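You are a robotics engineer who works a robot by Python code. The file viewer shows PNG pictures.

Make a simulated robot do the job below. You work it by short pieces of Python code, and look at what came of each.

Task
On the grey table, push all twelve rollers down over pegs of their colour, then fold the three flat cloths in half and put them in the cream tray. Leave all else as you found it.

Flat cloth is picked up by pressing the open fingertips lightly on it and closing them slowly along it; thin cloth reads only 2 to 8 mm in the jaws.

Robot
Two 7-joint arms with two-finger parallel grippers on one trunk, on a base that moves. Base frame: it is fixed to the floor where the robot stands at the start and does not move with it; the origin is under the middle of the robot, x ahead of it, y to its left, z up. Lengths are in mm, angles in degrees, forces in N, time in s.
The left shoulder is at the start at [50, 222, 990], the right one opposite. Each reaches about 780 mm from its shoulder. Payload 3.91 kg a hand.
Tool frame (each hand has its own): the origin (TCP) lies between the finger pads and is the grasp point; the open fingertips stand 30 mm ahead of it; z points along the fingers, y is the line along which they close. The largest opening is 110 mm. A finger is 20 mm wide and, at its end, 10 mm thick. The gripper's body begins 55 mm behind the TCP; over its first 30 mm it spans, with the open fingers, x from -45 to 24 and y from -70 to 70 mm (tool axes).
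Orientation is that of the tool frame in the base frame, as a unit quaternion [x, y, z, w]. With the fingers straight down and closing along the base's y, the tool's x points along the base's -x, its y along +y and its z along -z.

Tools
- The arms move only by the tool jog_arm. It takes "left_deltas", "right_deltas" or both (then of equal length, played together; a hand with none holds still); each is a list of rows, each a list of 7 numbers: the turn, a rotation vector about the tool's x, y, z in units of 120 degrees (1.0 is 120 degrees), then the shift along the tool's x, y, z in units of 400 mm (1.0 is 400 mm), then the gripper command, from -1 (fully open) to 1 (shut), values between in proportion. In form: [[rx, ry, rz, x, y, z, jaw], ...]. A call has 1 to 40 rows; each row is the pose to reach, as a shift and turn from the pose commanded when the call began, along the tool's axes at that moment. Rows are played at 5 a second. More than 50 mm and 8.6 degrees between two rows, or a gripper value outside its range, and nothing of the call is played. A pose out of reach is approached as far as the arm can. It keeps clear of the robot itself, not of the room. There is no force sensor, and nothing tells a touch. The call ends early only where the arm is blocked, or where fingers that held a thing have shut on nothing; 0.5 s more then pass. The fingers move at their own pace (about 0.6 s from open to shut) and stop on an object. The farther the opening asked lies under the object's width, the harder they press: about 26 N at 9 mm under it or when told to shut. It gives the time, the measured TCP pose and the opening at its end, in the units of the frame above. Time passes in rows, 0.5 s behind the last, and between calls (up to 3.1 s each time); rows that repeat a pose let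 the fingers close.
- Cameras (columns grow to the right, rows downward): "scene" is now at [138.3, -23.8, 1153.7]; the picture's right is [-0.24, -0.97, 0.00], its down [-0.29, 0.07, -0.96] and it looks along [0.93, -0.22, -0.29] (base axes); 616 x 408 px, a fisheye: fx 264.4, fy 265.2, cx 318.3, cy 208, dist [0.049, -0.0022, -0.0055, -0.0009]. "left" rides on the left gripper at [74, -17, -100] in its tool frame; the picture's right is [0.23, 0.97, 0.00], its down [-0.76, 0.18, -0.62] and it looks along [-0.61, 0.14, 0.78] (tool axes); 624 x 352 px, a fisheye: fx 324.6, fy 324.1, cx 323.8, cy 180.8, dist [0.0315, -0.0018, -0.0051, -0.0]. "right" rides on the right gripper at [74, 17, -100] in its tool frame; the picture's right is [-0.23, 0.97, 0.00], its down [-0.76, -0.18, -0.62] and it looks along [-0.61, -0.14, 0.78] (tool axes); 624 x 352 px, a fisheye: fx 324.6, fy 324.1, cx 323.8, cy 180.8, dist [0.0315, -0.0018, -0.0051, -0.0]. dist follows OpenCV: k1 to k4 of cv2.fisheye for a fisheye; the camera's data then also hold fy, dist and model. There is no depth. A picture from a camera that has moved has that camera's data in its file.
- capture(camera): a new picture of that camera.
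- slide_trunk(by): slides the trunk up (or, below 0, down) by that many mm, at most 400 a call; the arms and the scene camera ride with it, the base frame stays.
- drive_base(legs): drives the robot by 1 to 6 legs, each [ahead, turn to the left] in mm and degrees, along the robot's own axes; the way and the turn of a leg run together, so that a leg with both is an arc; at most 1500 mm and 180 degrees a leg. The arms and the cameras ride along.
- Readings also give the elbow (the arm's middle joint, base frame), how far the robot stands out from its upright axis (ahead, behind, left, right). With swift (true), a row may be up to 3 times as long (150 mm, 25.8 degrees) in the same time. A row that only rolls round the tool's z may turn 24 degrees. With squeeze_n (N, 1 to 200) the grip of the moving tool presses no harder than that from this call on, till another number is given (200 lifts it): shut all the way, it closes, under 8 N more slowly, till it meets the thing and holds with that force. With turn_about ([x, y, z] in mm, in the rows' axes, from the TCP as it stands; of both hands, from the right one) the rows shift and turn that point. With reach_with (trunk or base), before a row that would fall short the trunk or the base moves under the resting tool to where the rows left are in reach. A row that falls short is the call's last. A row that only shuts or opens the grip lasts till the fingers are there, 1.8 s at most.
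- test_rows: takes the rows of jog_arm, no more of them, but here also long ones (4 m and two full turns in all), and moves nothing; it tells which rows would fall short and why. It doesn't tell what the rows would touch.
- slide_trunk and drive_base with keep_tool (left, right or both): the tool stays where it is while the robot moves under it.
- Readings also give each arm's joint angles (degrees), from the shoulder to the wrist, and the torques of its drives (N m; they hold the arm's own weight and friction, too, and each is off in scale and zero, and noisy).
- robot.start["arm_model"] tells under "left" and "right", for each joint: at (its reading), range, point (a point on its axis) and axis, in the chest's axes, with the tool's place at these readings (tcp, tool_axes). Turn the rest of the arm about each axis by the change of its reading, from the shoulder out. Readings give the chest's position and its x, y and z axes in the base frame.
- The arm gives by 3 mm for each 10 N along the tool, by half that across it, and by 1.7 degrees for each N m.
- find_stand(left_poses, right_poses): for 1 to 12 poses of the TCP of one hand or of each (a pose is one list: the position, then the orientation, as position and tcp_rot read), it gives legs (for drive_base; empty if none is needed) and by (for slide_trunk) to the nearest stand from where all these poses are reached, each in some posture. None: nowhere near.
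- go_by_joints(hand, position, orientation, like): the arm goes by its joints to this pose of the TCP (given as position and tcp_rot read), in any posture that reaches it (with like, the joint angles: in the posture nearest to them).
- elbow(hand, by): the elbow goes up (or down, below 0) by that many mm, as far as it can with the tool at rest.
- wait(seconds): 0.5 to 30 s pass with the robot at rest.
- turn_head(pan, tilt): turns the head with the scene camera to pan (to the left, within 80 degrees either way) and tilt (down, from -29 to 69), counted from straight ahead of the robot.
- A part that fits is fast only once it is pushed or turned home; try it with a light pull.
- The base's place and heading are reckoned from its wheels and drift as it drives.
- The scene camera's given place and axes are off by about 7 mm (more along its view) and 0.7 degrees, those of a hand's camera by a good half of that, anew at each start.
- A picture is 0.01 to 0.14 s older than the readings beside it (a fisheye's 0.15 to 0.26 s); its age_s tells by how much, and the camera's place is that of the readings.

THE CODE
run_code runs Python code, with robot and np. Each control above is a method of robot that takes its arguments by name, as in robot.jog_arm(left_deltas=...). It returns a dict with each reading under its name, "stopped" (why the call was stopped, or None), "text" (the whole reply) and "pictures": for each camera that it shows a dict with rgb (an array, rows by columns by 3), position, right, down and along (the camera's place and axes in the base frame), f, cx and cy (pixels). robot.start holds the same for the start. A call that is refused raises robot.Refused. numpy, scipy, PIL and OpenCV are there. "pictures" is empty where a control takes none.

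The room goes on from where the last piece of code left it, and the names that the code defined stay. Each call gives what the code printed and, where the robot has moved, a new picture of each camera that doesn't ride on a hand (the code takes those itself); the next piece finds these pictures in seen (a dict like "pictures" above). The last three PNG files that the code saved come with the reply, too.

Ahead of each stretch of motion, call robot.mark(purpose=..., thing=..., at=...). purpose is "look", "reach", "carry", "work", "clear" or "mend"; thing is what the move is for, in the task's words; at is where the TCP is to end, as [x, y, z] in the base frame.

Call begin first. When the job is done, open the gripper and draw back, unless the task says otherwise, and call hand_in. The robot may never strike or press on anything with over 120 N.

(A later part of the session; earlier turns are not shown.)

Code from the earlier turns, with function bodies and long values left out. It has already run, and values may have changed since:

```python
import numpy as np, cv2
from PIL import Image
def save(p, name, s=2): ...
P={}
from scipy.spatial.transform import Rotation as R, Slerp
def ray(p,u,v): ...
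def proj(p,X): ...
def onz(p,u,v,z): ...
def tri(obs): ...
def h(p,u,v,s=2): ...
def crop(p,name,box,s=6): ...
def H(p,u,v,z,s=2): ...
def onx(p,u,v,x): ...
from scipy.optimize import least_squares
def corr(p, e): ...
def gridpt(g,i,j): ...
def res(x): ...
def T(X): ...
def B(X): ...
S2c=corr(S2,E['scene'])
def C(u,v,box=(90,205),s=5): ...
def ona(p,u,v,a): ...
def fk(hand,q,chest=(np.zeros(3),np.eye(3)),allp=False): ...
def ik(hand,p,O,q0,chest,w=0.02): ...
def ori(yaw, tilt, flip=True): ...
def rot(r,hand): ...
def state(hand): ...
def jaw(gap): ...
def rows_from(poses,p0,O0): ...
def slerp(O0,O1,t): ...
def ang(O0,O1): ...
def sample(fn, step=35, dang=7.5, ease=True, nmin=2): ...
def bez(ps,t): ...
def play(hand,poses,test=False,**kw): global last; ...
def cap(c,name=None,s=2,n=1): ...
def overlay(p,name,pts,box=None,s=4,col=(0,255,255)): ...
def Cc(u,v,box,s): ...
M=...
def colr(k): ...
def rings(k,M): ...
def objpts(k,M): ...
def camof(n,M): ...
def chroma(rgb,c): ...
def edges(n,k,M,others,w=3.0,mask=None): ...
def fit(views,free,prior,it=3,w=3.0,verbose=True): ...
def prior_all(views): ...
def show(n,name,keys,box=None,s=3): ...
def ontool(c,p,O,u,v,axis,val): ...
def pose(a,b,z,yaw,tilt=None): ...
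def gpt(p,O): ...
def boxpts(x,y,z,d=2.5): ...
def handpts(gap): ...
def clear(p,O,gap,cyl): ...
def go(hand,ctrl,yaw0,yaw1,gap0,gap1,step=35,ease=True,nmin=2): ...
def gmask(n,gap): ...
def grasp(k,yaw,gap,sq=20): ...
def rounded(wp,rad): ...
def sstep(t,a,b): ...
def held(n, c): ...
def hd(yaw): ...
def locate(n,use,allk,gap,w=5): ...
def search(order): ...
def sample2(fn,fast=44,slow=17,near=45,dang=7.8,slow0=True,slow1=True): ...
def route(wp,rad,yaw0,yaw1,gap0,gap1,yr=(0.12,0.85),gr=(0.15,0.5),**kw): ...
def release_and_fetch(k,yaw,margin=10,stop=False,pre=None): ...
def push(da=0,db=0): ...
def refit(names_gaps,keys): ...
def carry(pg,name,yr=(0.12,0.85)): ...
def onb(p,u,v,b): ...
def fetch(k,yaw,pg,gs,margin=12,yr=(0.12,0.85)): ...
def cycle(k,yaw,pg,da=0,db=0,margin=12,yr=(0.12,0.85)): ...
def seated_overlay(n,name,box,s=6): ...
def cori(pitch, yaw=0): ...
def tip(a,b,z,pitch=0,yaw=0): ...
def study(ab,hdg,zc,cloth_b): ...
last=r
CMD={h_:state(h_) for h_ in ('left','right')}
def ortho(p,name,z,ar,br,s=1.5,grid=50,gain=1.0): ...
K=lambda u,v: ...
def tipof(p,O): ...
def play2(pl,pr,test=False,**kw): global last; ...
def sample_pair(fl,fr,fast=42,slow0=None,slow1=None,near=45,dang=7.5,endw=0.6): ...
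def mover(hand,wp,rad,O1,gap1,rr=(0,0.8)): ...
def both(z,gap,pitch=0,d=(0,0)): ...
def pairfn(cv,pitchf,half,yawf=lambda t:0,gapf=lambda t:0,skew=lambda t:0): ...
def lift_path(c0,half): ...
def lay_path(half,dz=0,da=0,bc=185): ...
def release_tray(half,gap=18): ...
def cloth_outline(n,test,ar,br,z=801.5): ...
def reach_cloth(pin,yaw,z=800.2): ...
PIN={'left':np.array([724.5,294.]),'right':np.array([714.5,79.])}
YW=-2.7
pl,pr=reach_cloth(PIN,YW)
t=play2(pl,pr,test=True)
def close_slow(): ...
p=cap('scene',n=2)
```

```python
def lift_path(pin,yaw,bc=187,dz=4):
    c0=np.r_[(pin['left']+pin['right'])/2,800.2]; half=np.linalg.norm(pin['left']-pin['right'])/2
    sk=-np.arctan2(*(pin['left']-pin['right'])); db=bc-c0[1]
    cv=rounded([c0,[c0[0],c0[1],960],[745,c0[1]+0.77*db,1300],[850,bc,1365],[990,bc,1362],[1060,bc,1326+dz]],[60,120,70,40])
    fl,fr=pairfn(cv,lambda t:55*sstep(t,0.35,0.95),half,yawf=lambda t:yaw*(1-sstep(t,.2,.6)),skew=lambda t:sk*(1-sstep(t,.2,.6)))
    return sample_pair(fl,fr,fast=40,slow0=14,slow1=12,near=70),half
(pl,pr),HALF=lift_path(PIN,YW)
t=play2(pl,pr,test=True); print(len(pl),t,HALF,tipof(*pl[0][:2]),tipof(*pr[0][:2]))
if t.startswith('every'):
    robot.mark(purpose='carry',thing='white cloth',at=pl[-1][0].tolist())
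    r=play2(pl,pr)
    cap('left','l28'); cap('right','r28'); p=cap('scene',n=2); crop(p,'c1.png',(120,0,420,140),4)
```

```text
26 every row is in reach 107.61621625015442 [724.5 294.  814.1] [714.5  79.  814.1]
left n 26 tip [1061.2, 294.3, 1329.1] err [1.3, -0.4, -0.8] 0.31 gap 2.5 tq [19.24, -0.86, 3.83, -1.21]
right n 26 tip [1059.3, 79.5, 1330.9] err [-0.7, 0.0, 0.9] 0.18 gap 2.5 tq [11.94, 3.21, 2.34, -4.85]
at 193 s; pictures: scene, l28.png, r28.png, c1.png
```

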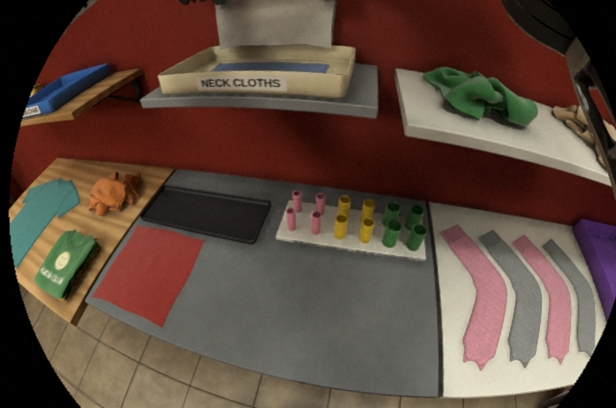

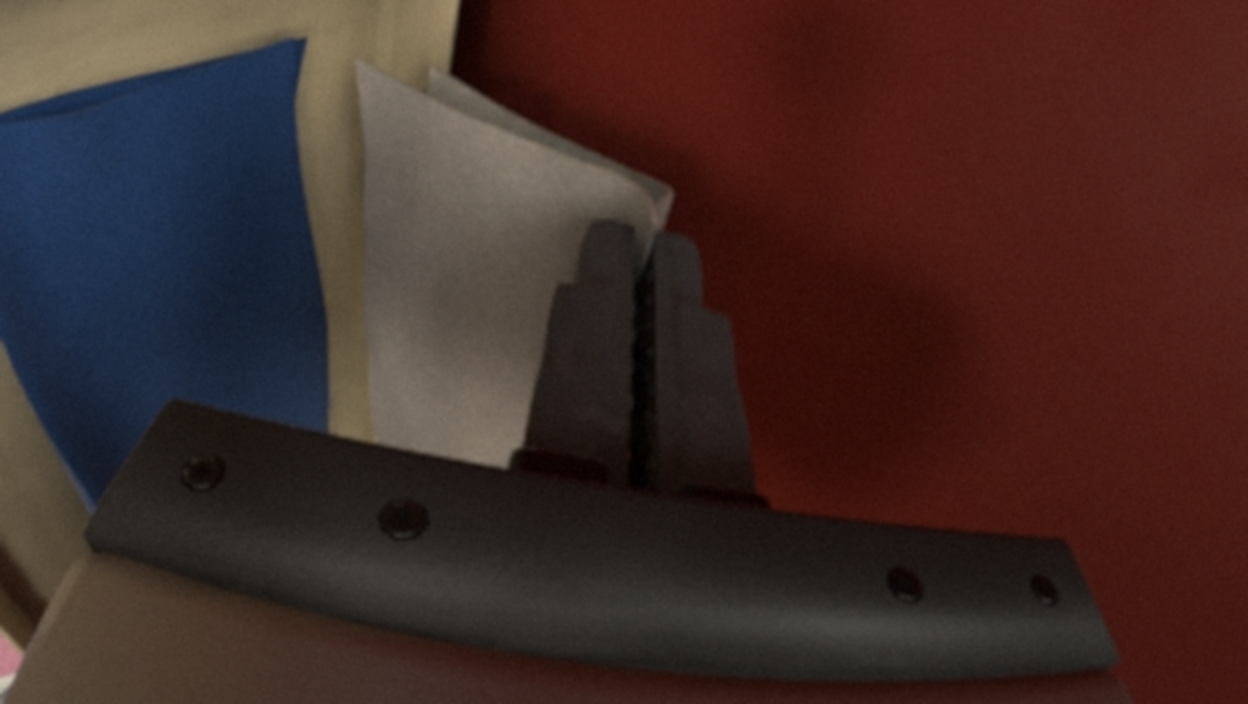

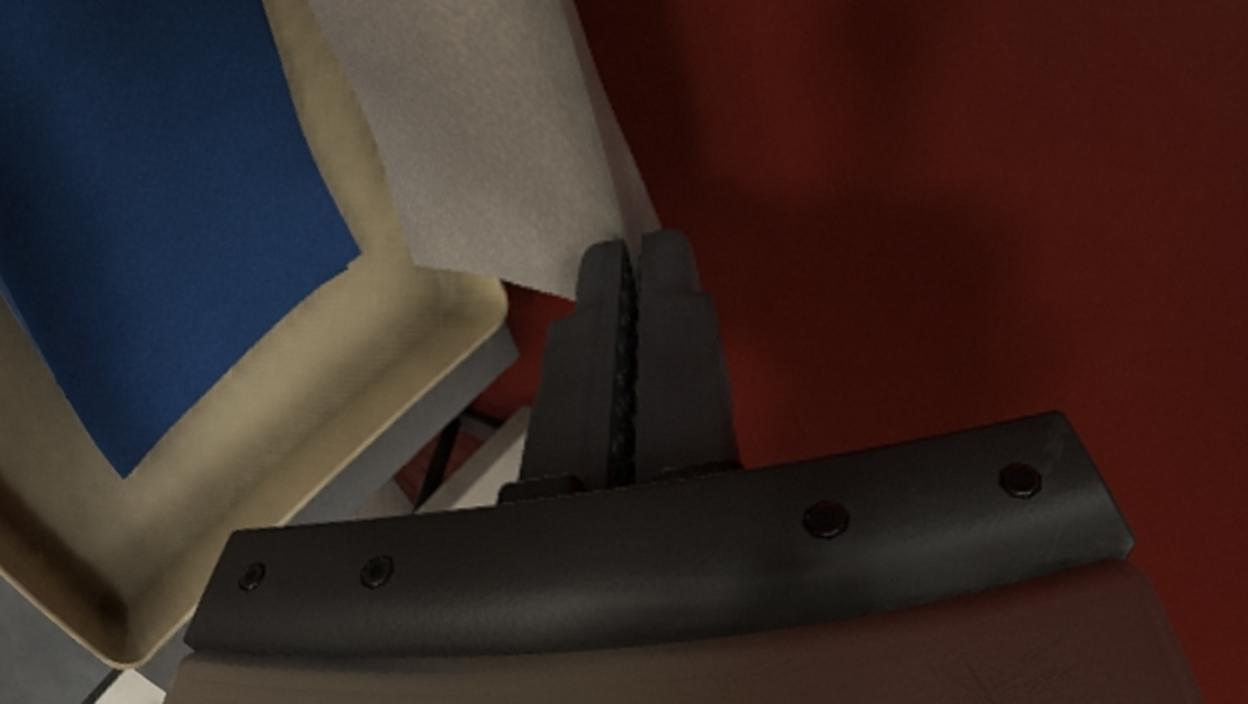

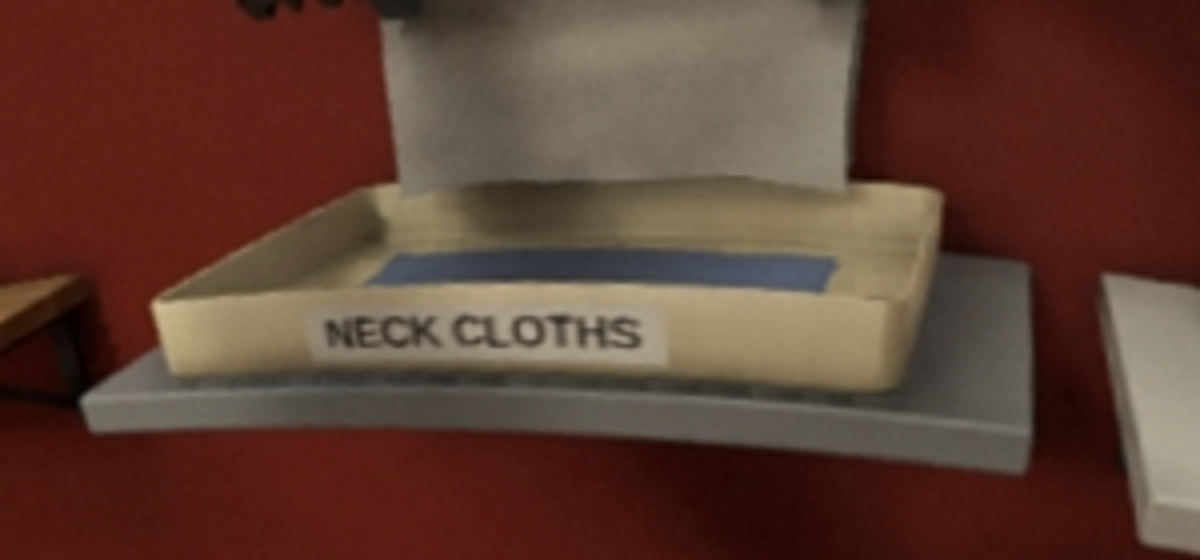

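```python
def lay_path(half,dz0,dz1,da=0,bc=187):
    s0=(tipof(*CMD['left'])+tipof(*CMD['right']))/2
    wp=[s0,[1066,bc,1303+dz0],[1040+da,bc,1288+dz0],[1002+da,bc,1256+dz0],[968+da,bc,1222+(dz0+dz1)/2],[950+da,bc,1200+dz1]]
    fl,fr=pairfn(rounded(wp,[12,15,20,15]),lambda t:55-17*sstep(t,0.25,0.95),half)
    return sample_pair(fl,fr,fast=15,slow1=9,near=20)
pl,pr=lay_path(HALF,2,7,da=1)
robot.mark(purpose='carry',thing='white cloth',at=pl[-1][0].tolist())
r=play2(pl,pr)
cap('left','l29'); cap('right','r29');
```

```text
left n 13 tip [952.7, 293.7, 1207.0] err [1.7, -1.0, -0.0] 0.05 gap 2.5 tq [15.51, -2.98, 5.74, -2.37]
right n 13 tip [951.0, 79.0, 1207.4] err [-0.0, -0.3, 0.4] 0.12 gap 2.5 tq [11.37, 2.29, 3.64, -5.13]
at 196 s; pictures: scene, l29.png, r29.png
```

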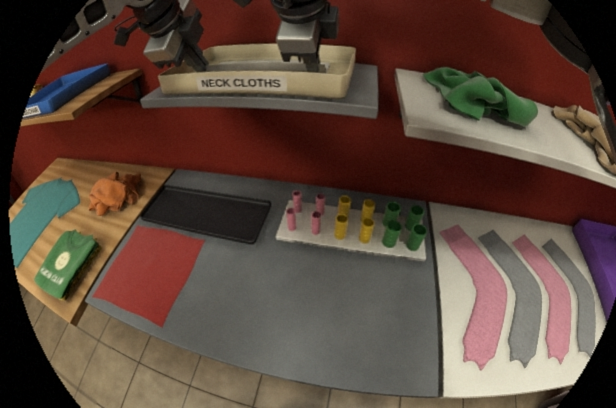

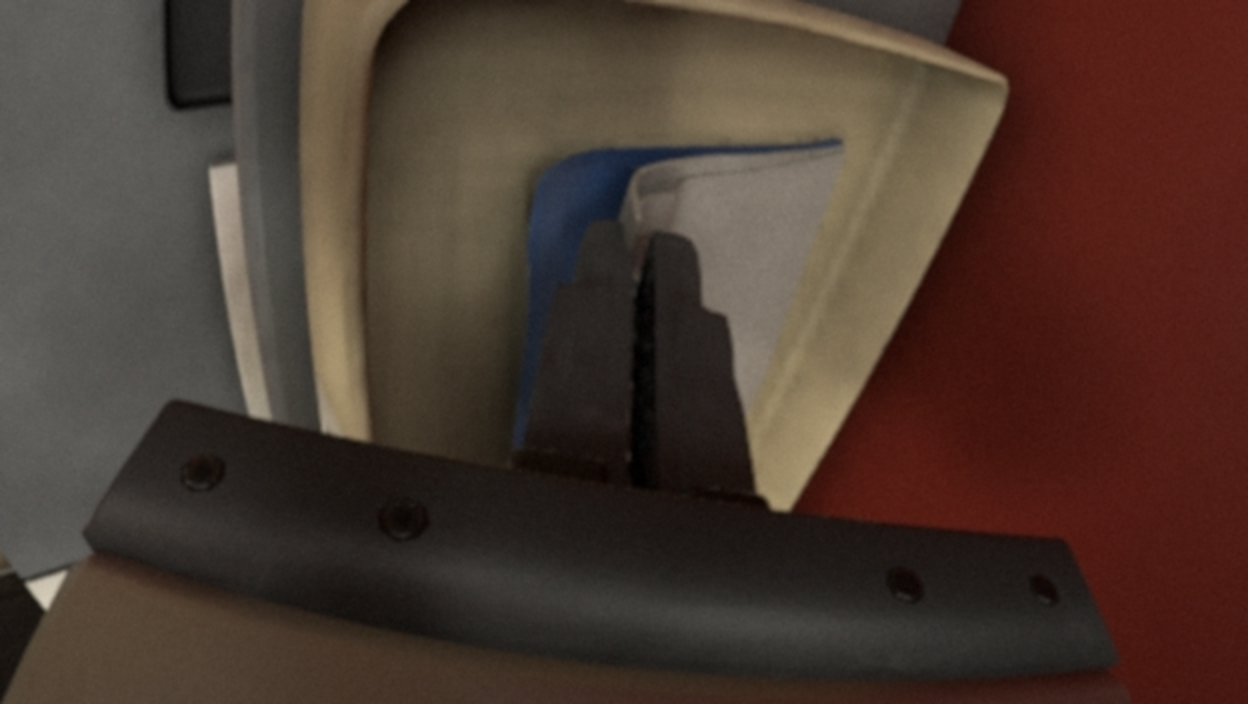

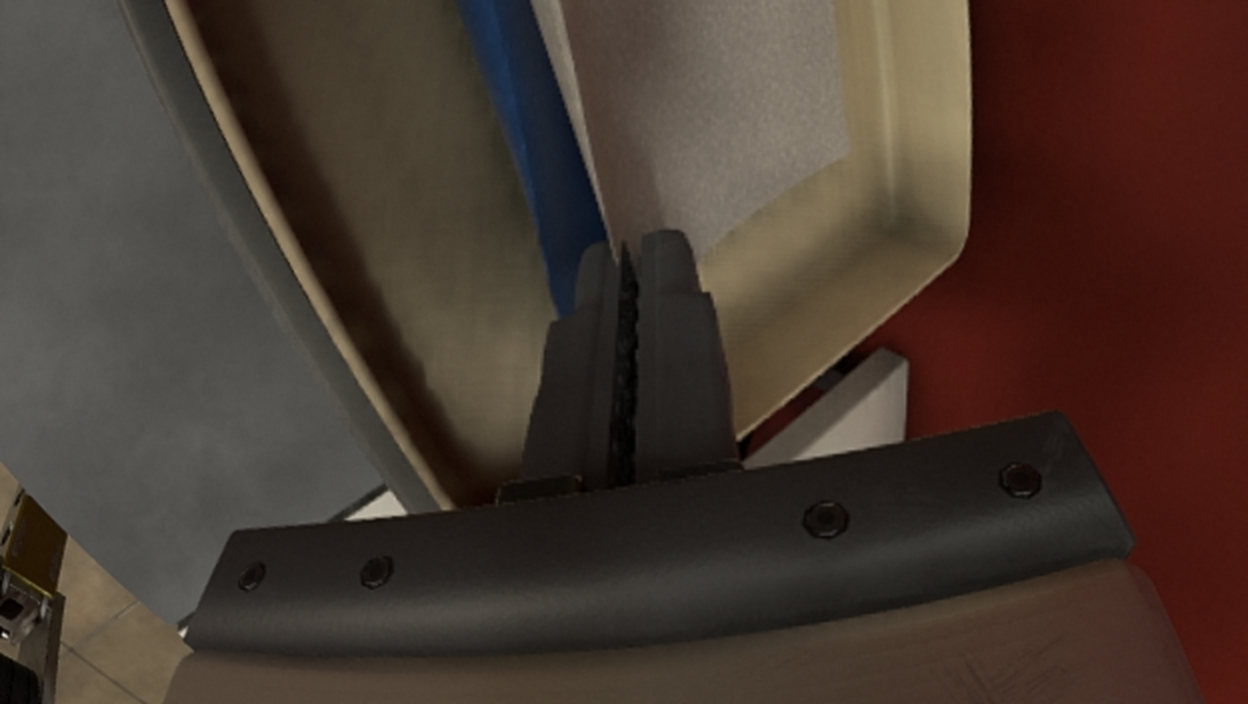

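```python
pl,pr=release_tray(HALF)
robot.mark(purpose='clear',thing='white cloth',at=pl[-1][0].tolist())
r=play2(pl,pr)
cap('left','l30',n=2); cap('right','r30',n=2); cap('scene','s9',n=4)
ortho(camof('l30',M),'c1.png',1191,(880,1110),(10,370),s=3.5,gain=0.8);
save(P['r30'],'r30.png')
```

```text
left n 8 tip [881.2, 294.3, 1310.3] err [1.2, -0.3, 0.3] 0.11 gap 49.6 tq [13.47, -6.01, 5.41, -2.74]
right n 8 tip [879.4, 79.5, 1310.4] err [-0.6, 0.1, 0.4] 0.05 gap 49.8 tq [9.55, 2.7, 3.47, -5.53]
at 199 s; pictures: scene, s9.png, c1.png, r30.png
```

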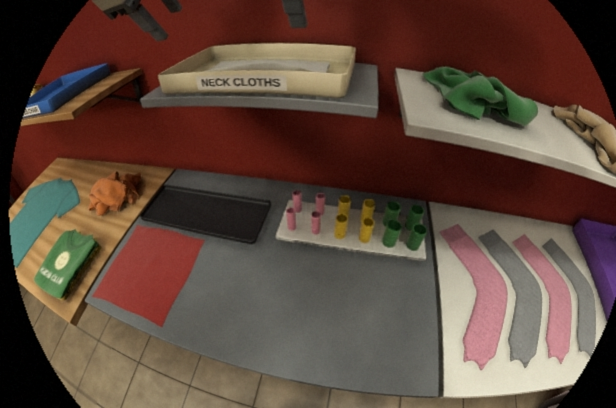

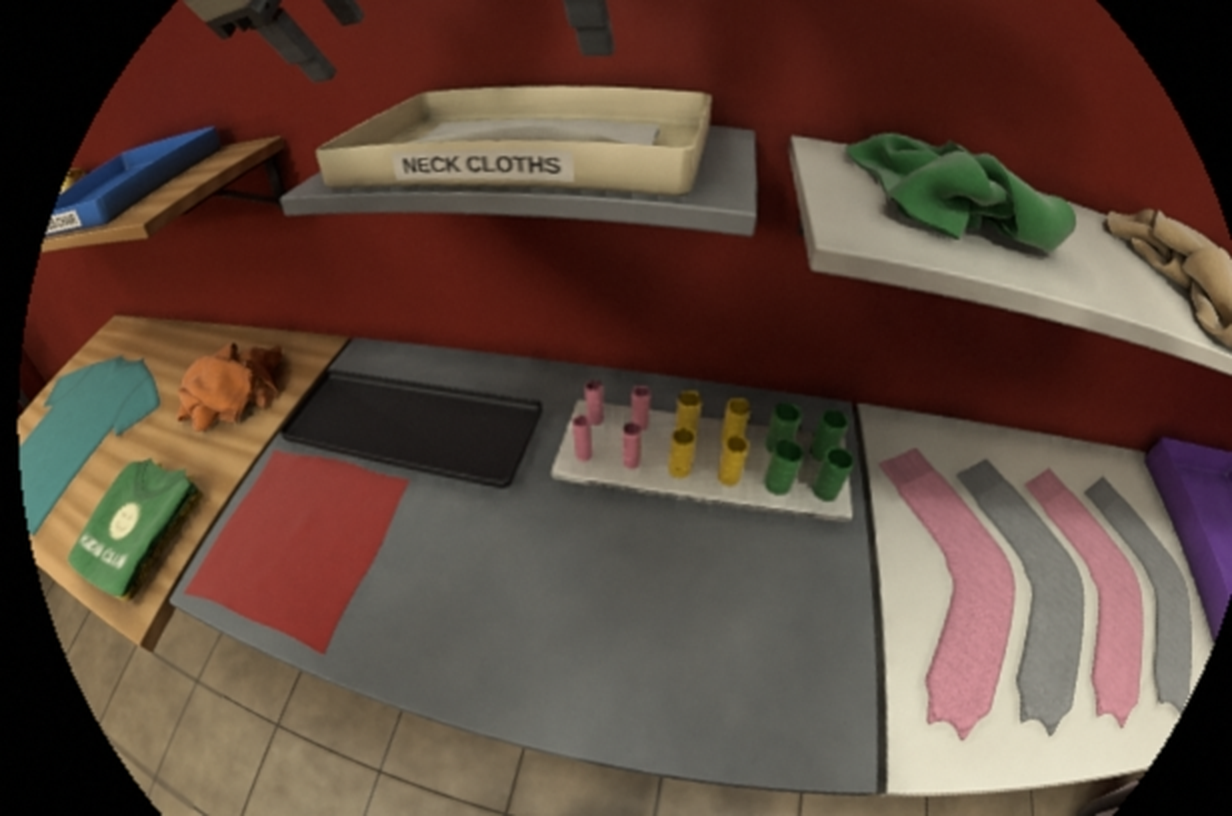

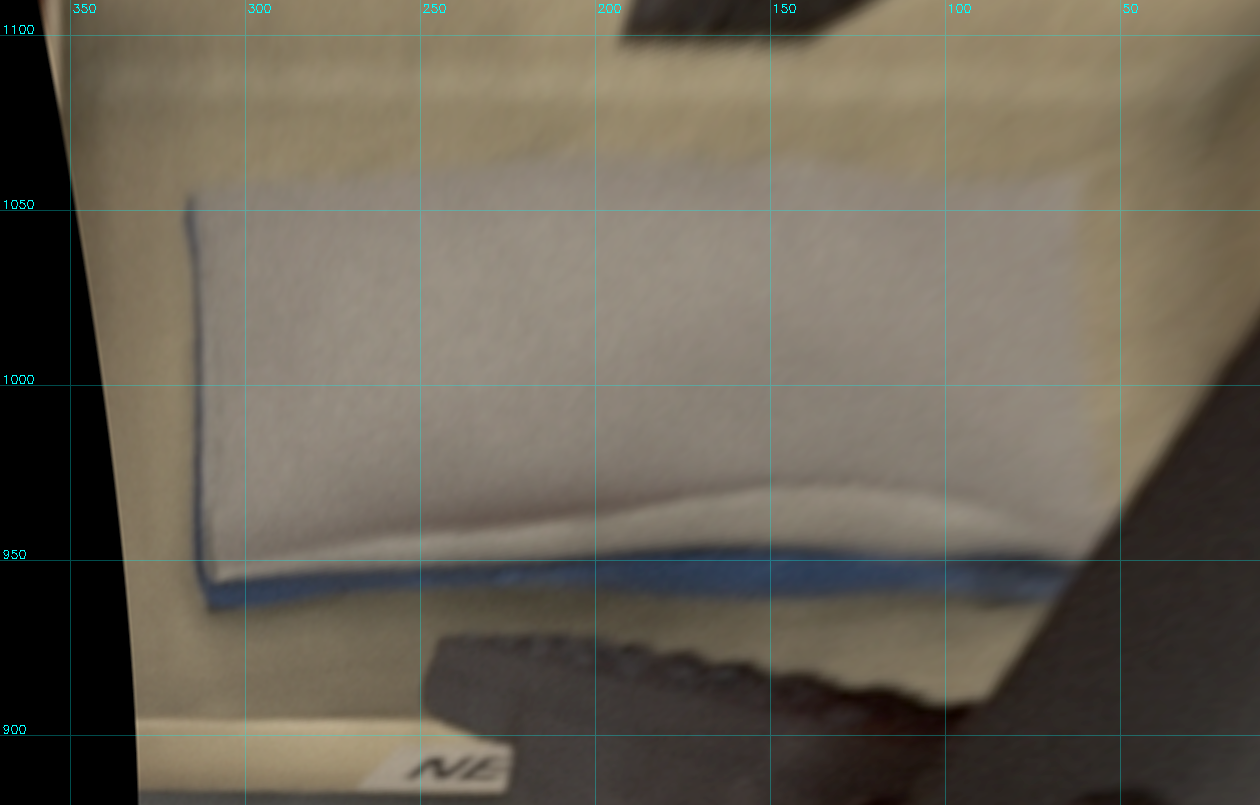

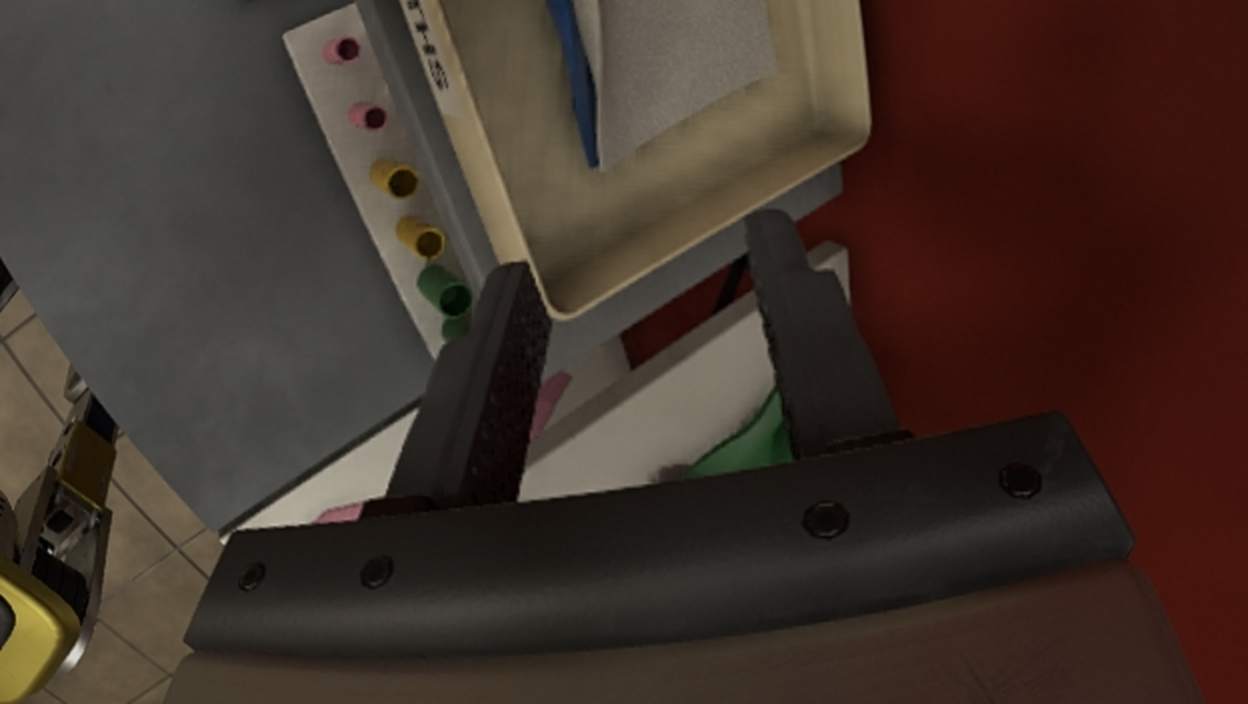

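```python
crop(P['s9'],'c1.png',(190,35,370,95),7); crop(P['l30'],'c2.png',(240,0,420,250),4)
c9=camof('s9',M); cl=camof('l30',M); cr=camof('r30',M)
print(T(cl['position']),T(cr['position']),T(c9['position']))
# ridge crest seen by the left camera, followed up its rays
for a,b in [(972,140),(963,200),(957,260),(968,100)]:
    o=T(cl['position']); X=np.array([a,b,1191.])
    print([(np.round(o+(X-o)*(z-o[2])/(1191-o[2])).tolist(),np.round((proj(c9,B(o+(X-o)*(z-o[2])/(1191-o[2])))-[190,35]+.5)*7).tolist()) for z in (1200,1208,1216)])
```

```text
[ 790.3  368.6 1403.9] [ 811.4  155.  1426.7] [ 507.    -9.5 1339.2]
[([964.0, 150.0, 1200.0], [598.0, 240.0]), ([957.0, 158.0, 1208.0], [555.0, 218.0]), ([951.0, 167.0, 1216.0], [511.0, 195.0])]
[([956.0, 207.0, 1200.0], [379.0, 250.0]), ([949.0, 213.0, 1208.0], [343.0, 228.0]), ([943.0, 220.0, 1216.0], [306.0, 207.0])]
[([950.0, 265.0, 1200.0], [178.0, 262.0]), ([944.0, 269.0, 1208.0], [149.0, 242.0]), ([937.0, 273.0, 1216.0], [119.0, 222.0])]
[([960.0, 111.0, 1200.0], [739.0, 249.0]), ([954.0, 121.0, 1208.0], [691.0, 224.0]), ([947.0, 132.0, 1216.0], [643.0, 199.0])]
at 199 s; pictures: c1.png, c2.png
```

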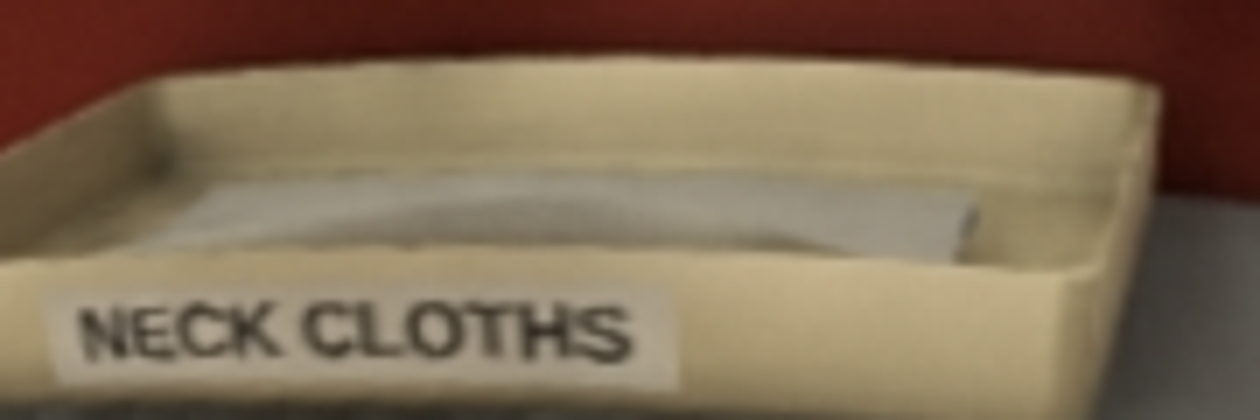

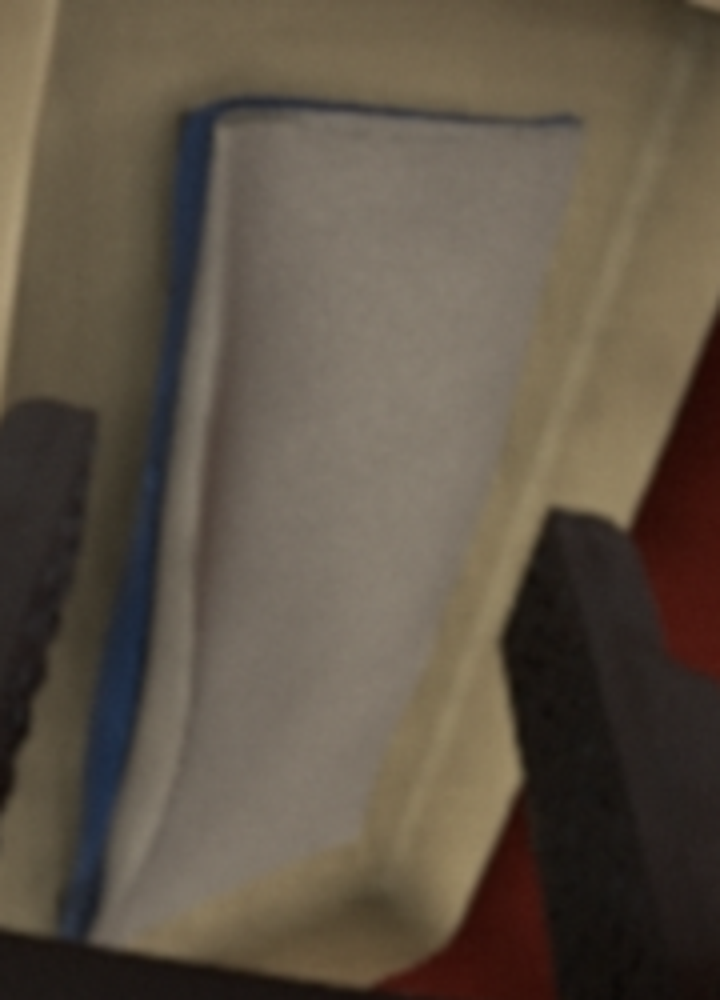

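```python
print('box',[np.round(T(H(camof('r26',M),u,v,0))) for u,v in [(180,405),(125,500),(30,540)]],[np.round(T(H(camof('l26',M),u,v,0))) for u,v in [(22,300)]])
c9=camof('s9',M); print('wood table corner',T(H(c9,140,640,802)))
for ab,hdg in [((375,150),13),((375,200),8),((375,230),5)]:
    print(ab,hdg); study(ab,hdg,1234,[471.5])
def PQ(t): p,O=tip(*t); return p.tolist()+R.from_matrix(O).as_quat().tolist()
print(robot.find_stand(left_poses=[PQ((722,579,802,0)),PQ((1066,294,1303,55)),PQ((937,294,1206,32))],right_poses=[PQ((723,364,802,0)),PQ((1066,80,1303,55)),PQ((937,80,1206,32))]))
ortho(S2c,'c1.png',0,(-400,700),(-900,1100),s=0.6,grid=200);
```

```text
box [array([-570., -390.,    0.]), array([-1144.,  -650.,     0.]), array([-2106.,  -772.,    -0.])] [array([-640., -451.,    0.])]
wood table corner [506.  631.4 802. ]
(375, 150) 13
left c471 [79.0, 55.0, -117.0, 88.0, 84.0, -54.0, -68.0] 0.0 elbow(robot) [228.0, 457.0, -43.0] reach 451
left far [117.0, -1.0, -100.0, 40.0, 87.0, -56.0, -56.0] 0.0 elbow(robot) [316.0, 197.0, 133.0] reach 564
left near [115.0, 16.0, -99.0, 78.0, 86.0, -70.0, -37.0] 0.0 elbow(robot) [317.0, 284.0, 119.0] reach 479
right c471 [73.0, -17.0, -115.0, 58.0, -94.0, 65.0, 2.0] 0.0 elbow(robot) [315.0, -119.0, -90.0] reach 532
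right far [124.0, 31.0, -103.0, 75.0, -110.0, 71.0, -30.0] 0.0 elbow(robot) [272.0, -360.0, 144.0] reach 488
right near [119.0, 41.0, -101.0, 101.0, -100.0, 83.0, -17.0] 0.0 elbow(robot) [260.0, -401.0, 112.0] reach 403
(375, 200) 8
left c471 [79.0, 60.0, -118.0, 98.0, 78.0, -54.0, -54.0] 0.0 elbow(robot) [211.0, 470.0, -40.0] reach 415
left far [119.0, 1.0, -102.0, 45.0, 83.0, -59.0, -47.0] 0.0 elbow(robot) [313.0, 207.0, 140.0] reach 556
left near [116.0, 15.0, -100.0, 81.0, 85.0, -73.0, -30.0] 0.0 elbow(robot) [314.0, 282.0, 124.0] reach 472
right c471 [74.0, -13.0, -115.0, 68.0, -97.0, 65.0, 4.0] 0.0 elbow(robot) [323.0, -140.0, -87.0] reach 508
right far [123.0, 31.0, -102.0, 73.0, -108.0, 67.0, -36.0] 0.0 elbow(robot) [275.0, -359.0, 140.0] reach 493
right near [118.0, 42.0, -100.0, 100.0, -100.0, 81.0, -24.0] 0.0 elbow(robot) [258.0, -407.0, 107.0] reach 407
(375, 230) 5
left c471 [79.0, 61.0, -119.0, 103.0, 74.0, -54.0, -47.0] 0.0 elbow(robot) [204.0, 475.0, -40.0] reach 397
left far [120.0, 1.0, -102.0, 47.0, 82.0, -61.0, -43.0] 0.0 elbow(robot) [311.0, 209.0, 143.0] reach 553
left near [116.0, 15.0, -100.0, 81.0, 85.0, -74.0, -26.0] 0.0 elbow(robot) [314.0, 278.0, 127.0] reach 470
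right c471 [74.0, -10.0, -115.0, 73.0, -99.0, 65.0, 3.0] 0.0 elbow(robot) [327.0, -152.0, -86.0] reach 495
right far [122.0, 31.0, -102.0, 71.0, -106.0, 65.0, -40.0] 0.0 elbow(robot) [278.0, -357.0, 137.0] reach 499
right near [117.0, 43.0, -100.0, 99.0, -99.0, 79.0, -28.0] 0.0 elbow(robot) [258.0, -409.0, 104.0] reach 411
{'stopped': None, 'text': 'legs: None\nby: None', 'legs': None, 'by': None, 'pictures': {}}
at 199 s; pictures: scene, c1.png
```

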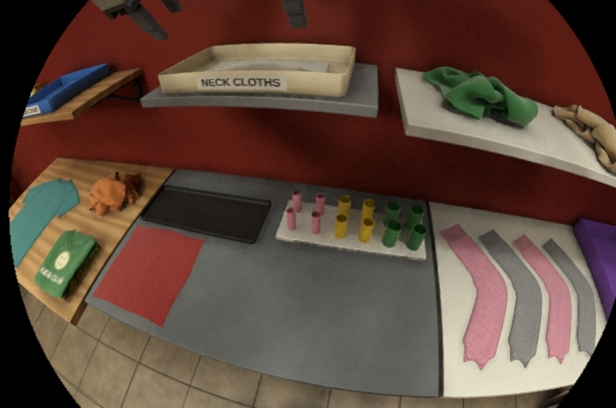

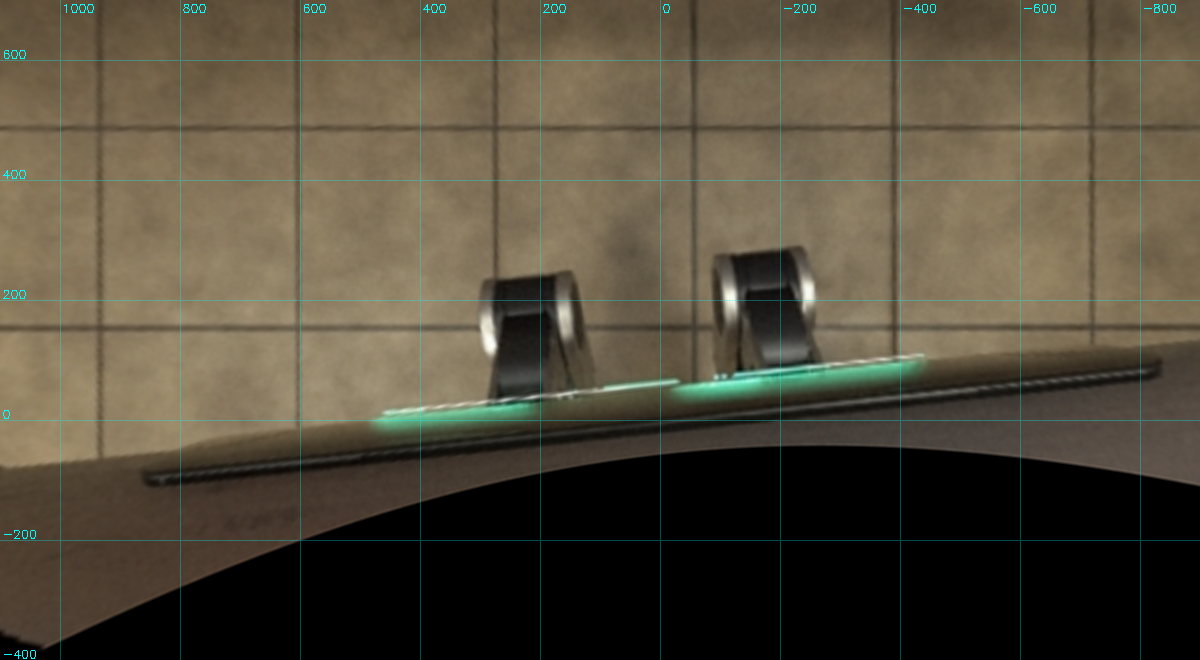

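```python
def test_from(ab,hdg,pl,pr):
    c0_=np.array(last['chest position']); R0=np.array(last['chest axes']).T
    c1=B([ab[0],ab[1],c0_[2]]); R1=R.from_euler('z',hdg-6.1,degrees=True).as_matrix(); D=R0@R1.T
    f=lambda ps:[(D@(p-c1)+c0_,D@O,g) for p,O,g in ps]
    return play2(f(pl),f(pr),test=True)
key=lambda bp,sg:[(*tip(*t),0) for t in [(745,187+sg*107,1290,10),(722,bp,900,0),(722,bp,800,0),(722,bp,960,0),(745,253+sg*107,1300,25),(850,187+sg*107,1365,45),(1066,187+sg*107,1305,55),(937,187+sg*107,1206,32)]]
for ab,hdg in [((375,150),13),((375,200),8),((375,240),4),((375,330),-5)]:
    print(ab,hdg,test_from(ab,hdg,key(579,1),key(364,-1)))
print(last['robot x, y, heading'],T(last['chest position']),last['stands out'])
```

```text
(375, 150) 13 every row is in reach
(375, 200) 8 every row is in reach
(375, 240) 4 every row is in reach
(375, 330) -5 every row is in reach
[373.1, -72.5, 6.7] [ 377.   -32.2 1233.5] [590.0, 290.0, 480.0, 290.0]
at 199 s; pictures: scene
```

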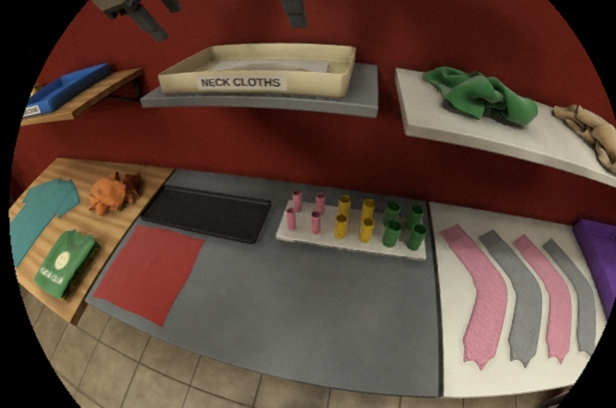

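```python
def sim(legs,s0):
    a,b,hh=s0
    for L_,tn in legs:
        c=L_*np.sinc(np.radians(tn)/2/np.pi); m=np.radians(hh+tn/2); a+=c*np.cos(m); b+=c*np.sin(m); hh+=tn
    return np.array([a,b,hh])
s0=(377,-32.2,12.6)
f=lambda x:sim([[x[0],-52],[0,87],[x[1],-37.6]],s0)[:2]-[373,172]
x=least_squares(f,[-240,270]).x; legs=[[round(x[0]),-52],[0,87],[round(x[1]),-37.6]]; print(legs,sim(legs[:1],s0),sim(legs,s0))
robot.mark(purpose='reach',thing='red cloth',at=B([870,490,1335]).tolist())
r=robot.drive_base(legs=legs); last=r; print(r['stopped'],r['robot x, y, heading'],T(r['chest position']))
CMD={h_:state(h_) for h_ in ('left','right')}
print([tipof(*CMD[h_]) for h_ in CMD])
```

```text
[[-279, -52], [0, 87], [300, -37.6]] [114.8  30.3 -39.4] [373.  172.2  10. ]
None [392.4, 128.1, 3.5] [ 377.1  167.4 1233.5]
[array([ 898. ,  466.8, 1309.4]), array([ 885.1,  252.9, 1309.7])]
at 207 s; pictures: scene
```

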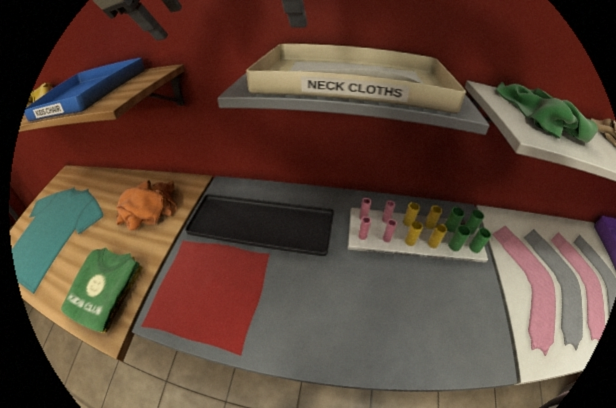

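```python
cap('scene','s10',n=5); c10=camof('s10',M)
cloth_outline('s10',lambda im:im[...,0]-im[...,1]>35,(575,865),(320,614))
a=ortho(c10,None,801.5,(530,1130),(-280,660),s=1.4,grid=0); b=ortho(camof('s9',M),None,801.5,(530,1130),(-280,660),s=1.4,grid=0)
Image.fromarray(((a.astype(int)+b)//2).astype(np.uint8)).save('c1.png')
ortho(c10,'c2.png',1221,(850,1150),(-60,440),s=2.5);
```

```text
b: near,far,mid [(574, 604, 853, 728.5), (554, 607, 855, 731.0), (534, 608, 856, 732.0), (514, 608, 857, 732.5), (494, 607, 860, 733.5), (474, 607, 860, 733.5), (454, 606, 860, 733.0), (434, 607, 858, 732.5), (414, 607, 855, 731.0), (394, 607, 853, 730.0), (374, 604, 852, 728.0), (354, 602, 852, 727.0)]
a: right,left [(845, 341, 590), (825, 341, 588), (805, 339, 586), (785, 338, 586), (765, 336, 588), (745, 335, 589), (725, 336, 591), (705, 338, 591), (685, 340, 591), (665, 342, 591), (645, 343, 591), (625, 343, 591)]
at 207 s; pictures: s10.png, c1.png, c2.png
```

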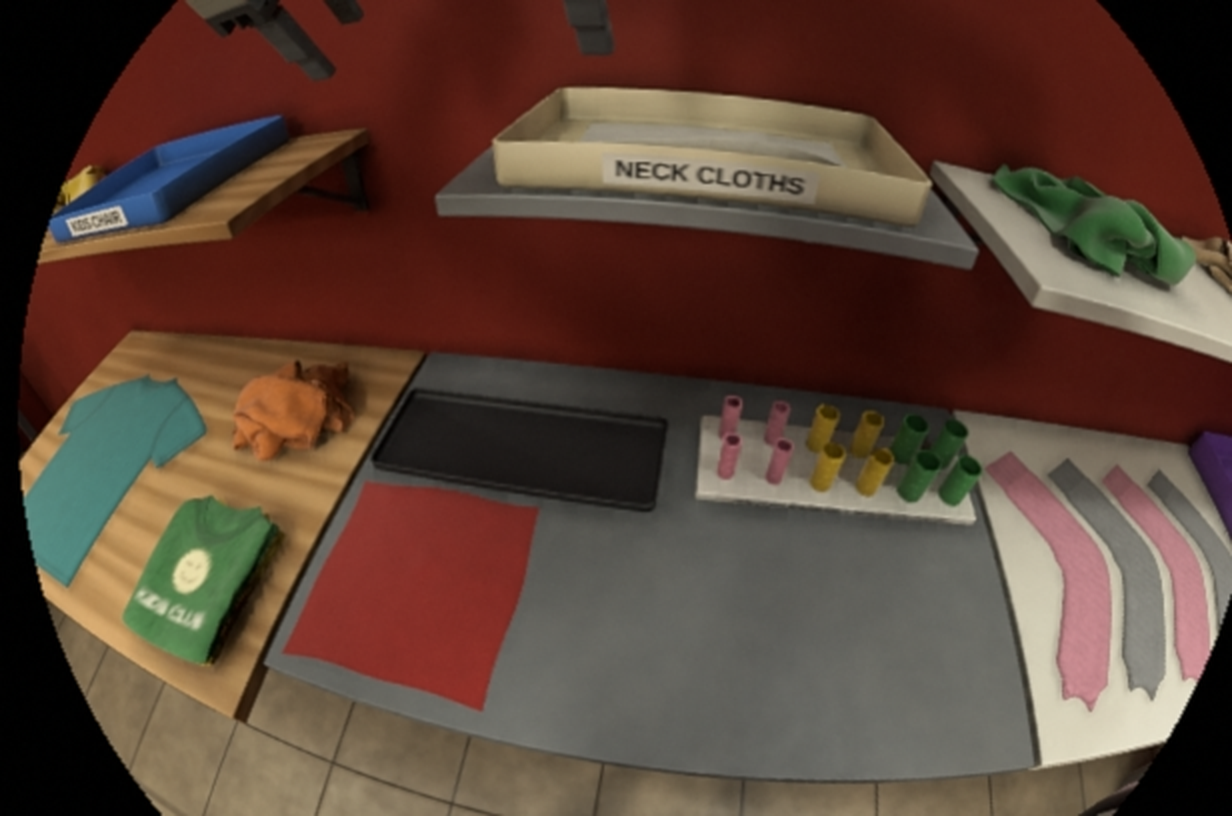

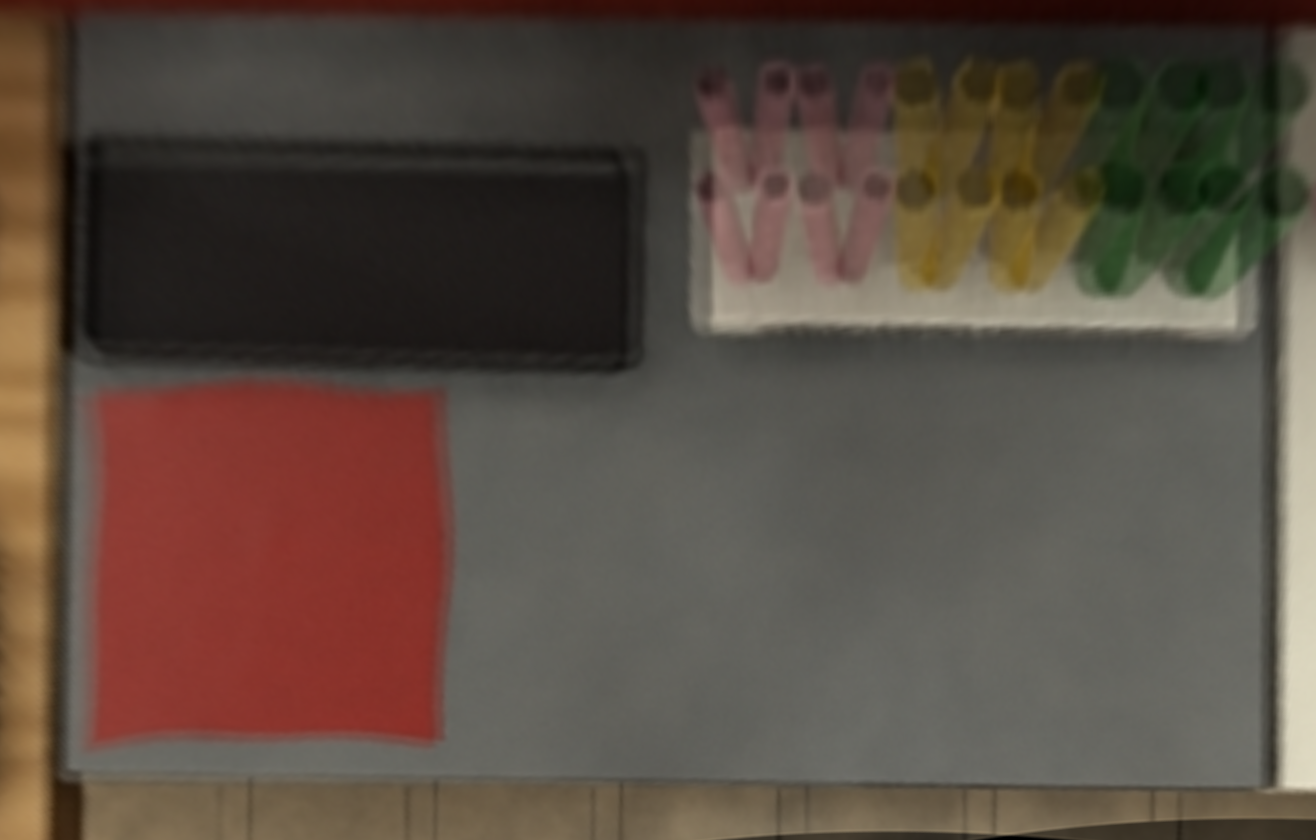

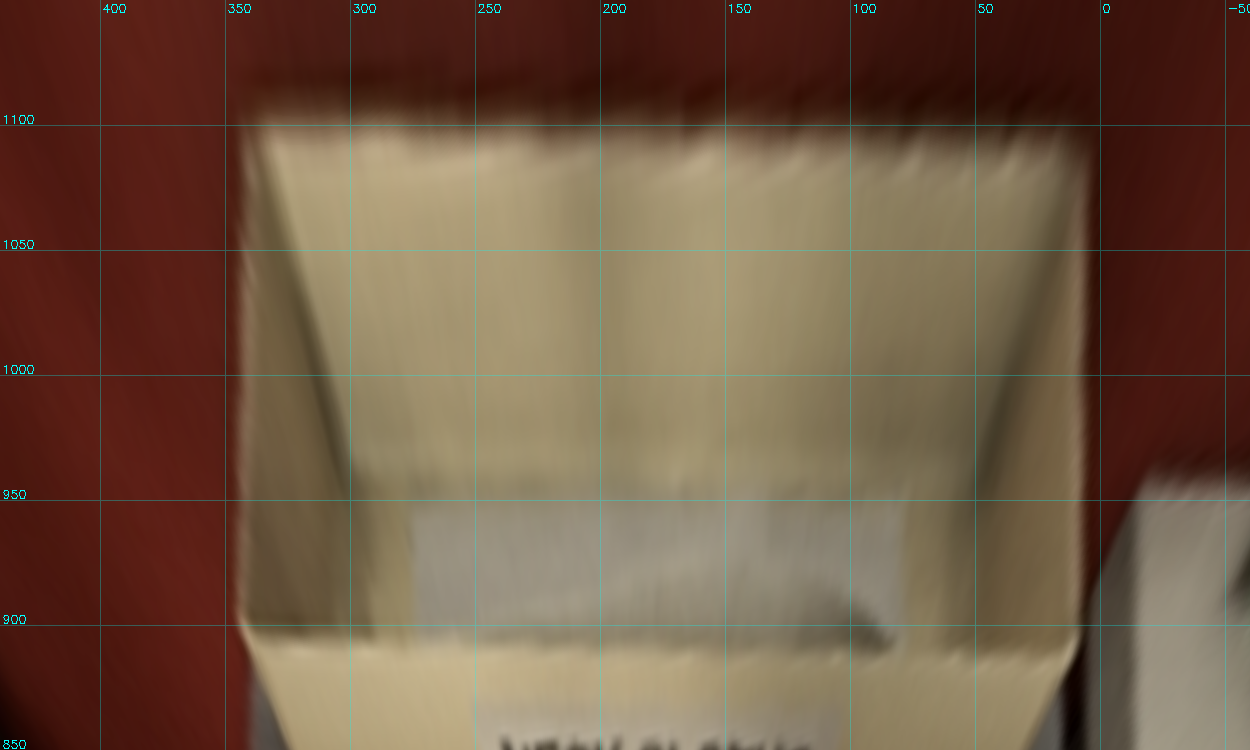

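```python
PIN={'left':np.array([728.8,570.]),'right':np.array([727.2,356.5])}; YW=-0.5
def reach_cloth(pin,yaw,z=800.2):
    fs=[mover(h_,[[745,(tipof(*CMD[h_])[1]*2+pin[h_][1])/3,1290],[*pin[h_],900],[*pin[h_],z]],[90,60],cori(0,yaw),50,rr=(0.05,0.7)) for h_ in ('left','right')]
    return sample_pair(*fs,fast=44,slow1=7)
pl,pr=reach_cloth(PIN,YW)
t=play2(pl,pr,test=True); print(len(pl),t)
if t.startswith('every'):
    robot.mark(purpose='reach',thing='red cloth',at=pl[-1][0].tolist())
    r=play2(pl,pr)
    cap('left','l31'); cap('right','r31');
```

```text
18 every row is in reach
left n 18 tip [728.7, 570.6, 802.0] err [-0.1, 0.5, 1.8] 0.33 gap 49.6 tq [9.58, -0.98, 4.57, 0.26]
right n 18 tip [727.5, 356.1, 802.0] err [0.3, -0.4, 1.8] 0.28 gap 49.8 tq [7.97, -1.28, 3.06, -0.58]
at 211 s; pictures: scene, l31.png, r31.png
```

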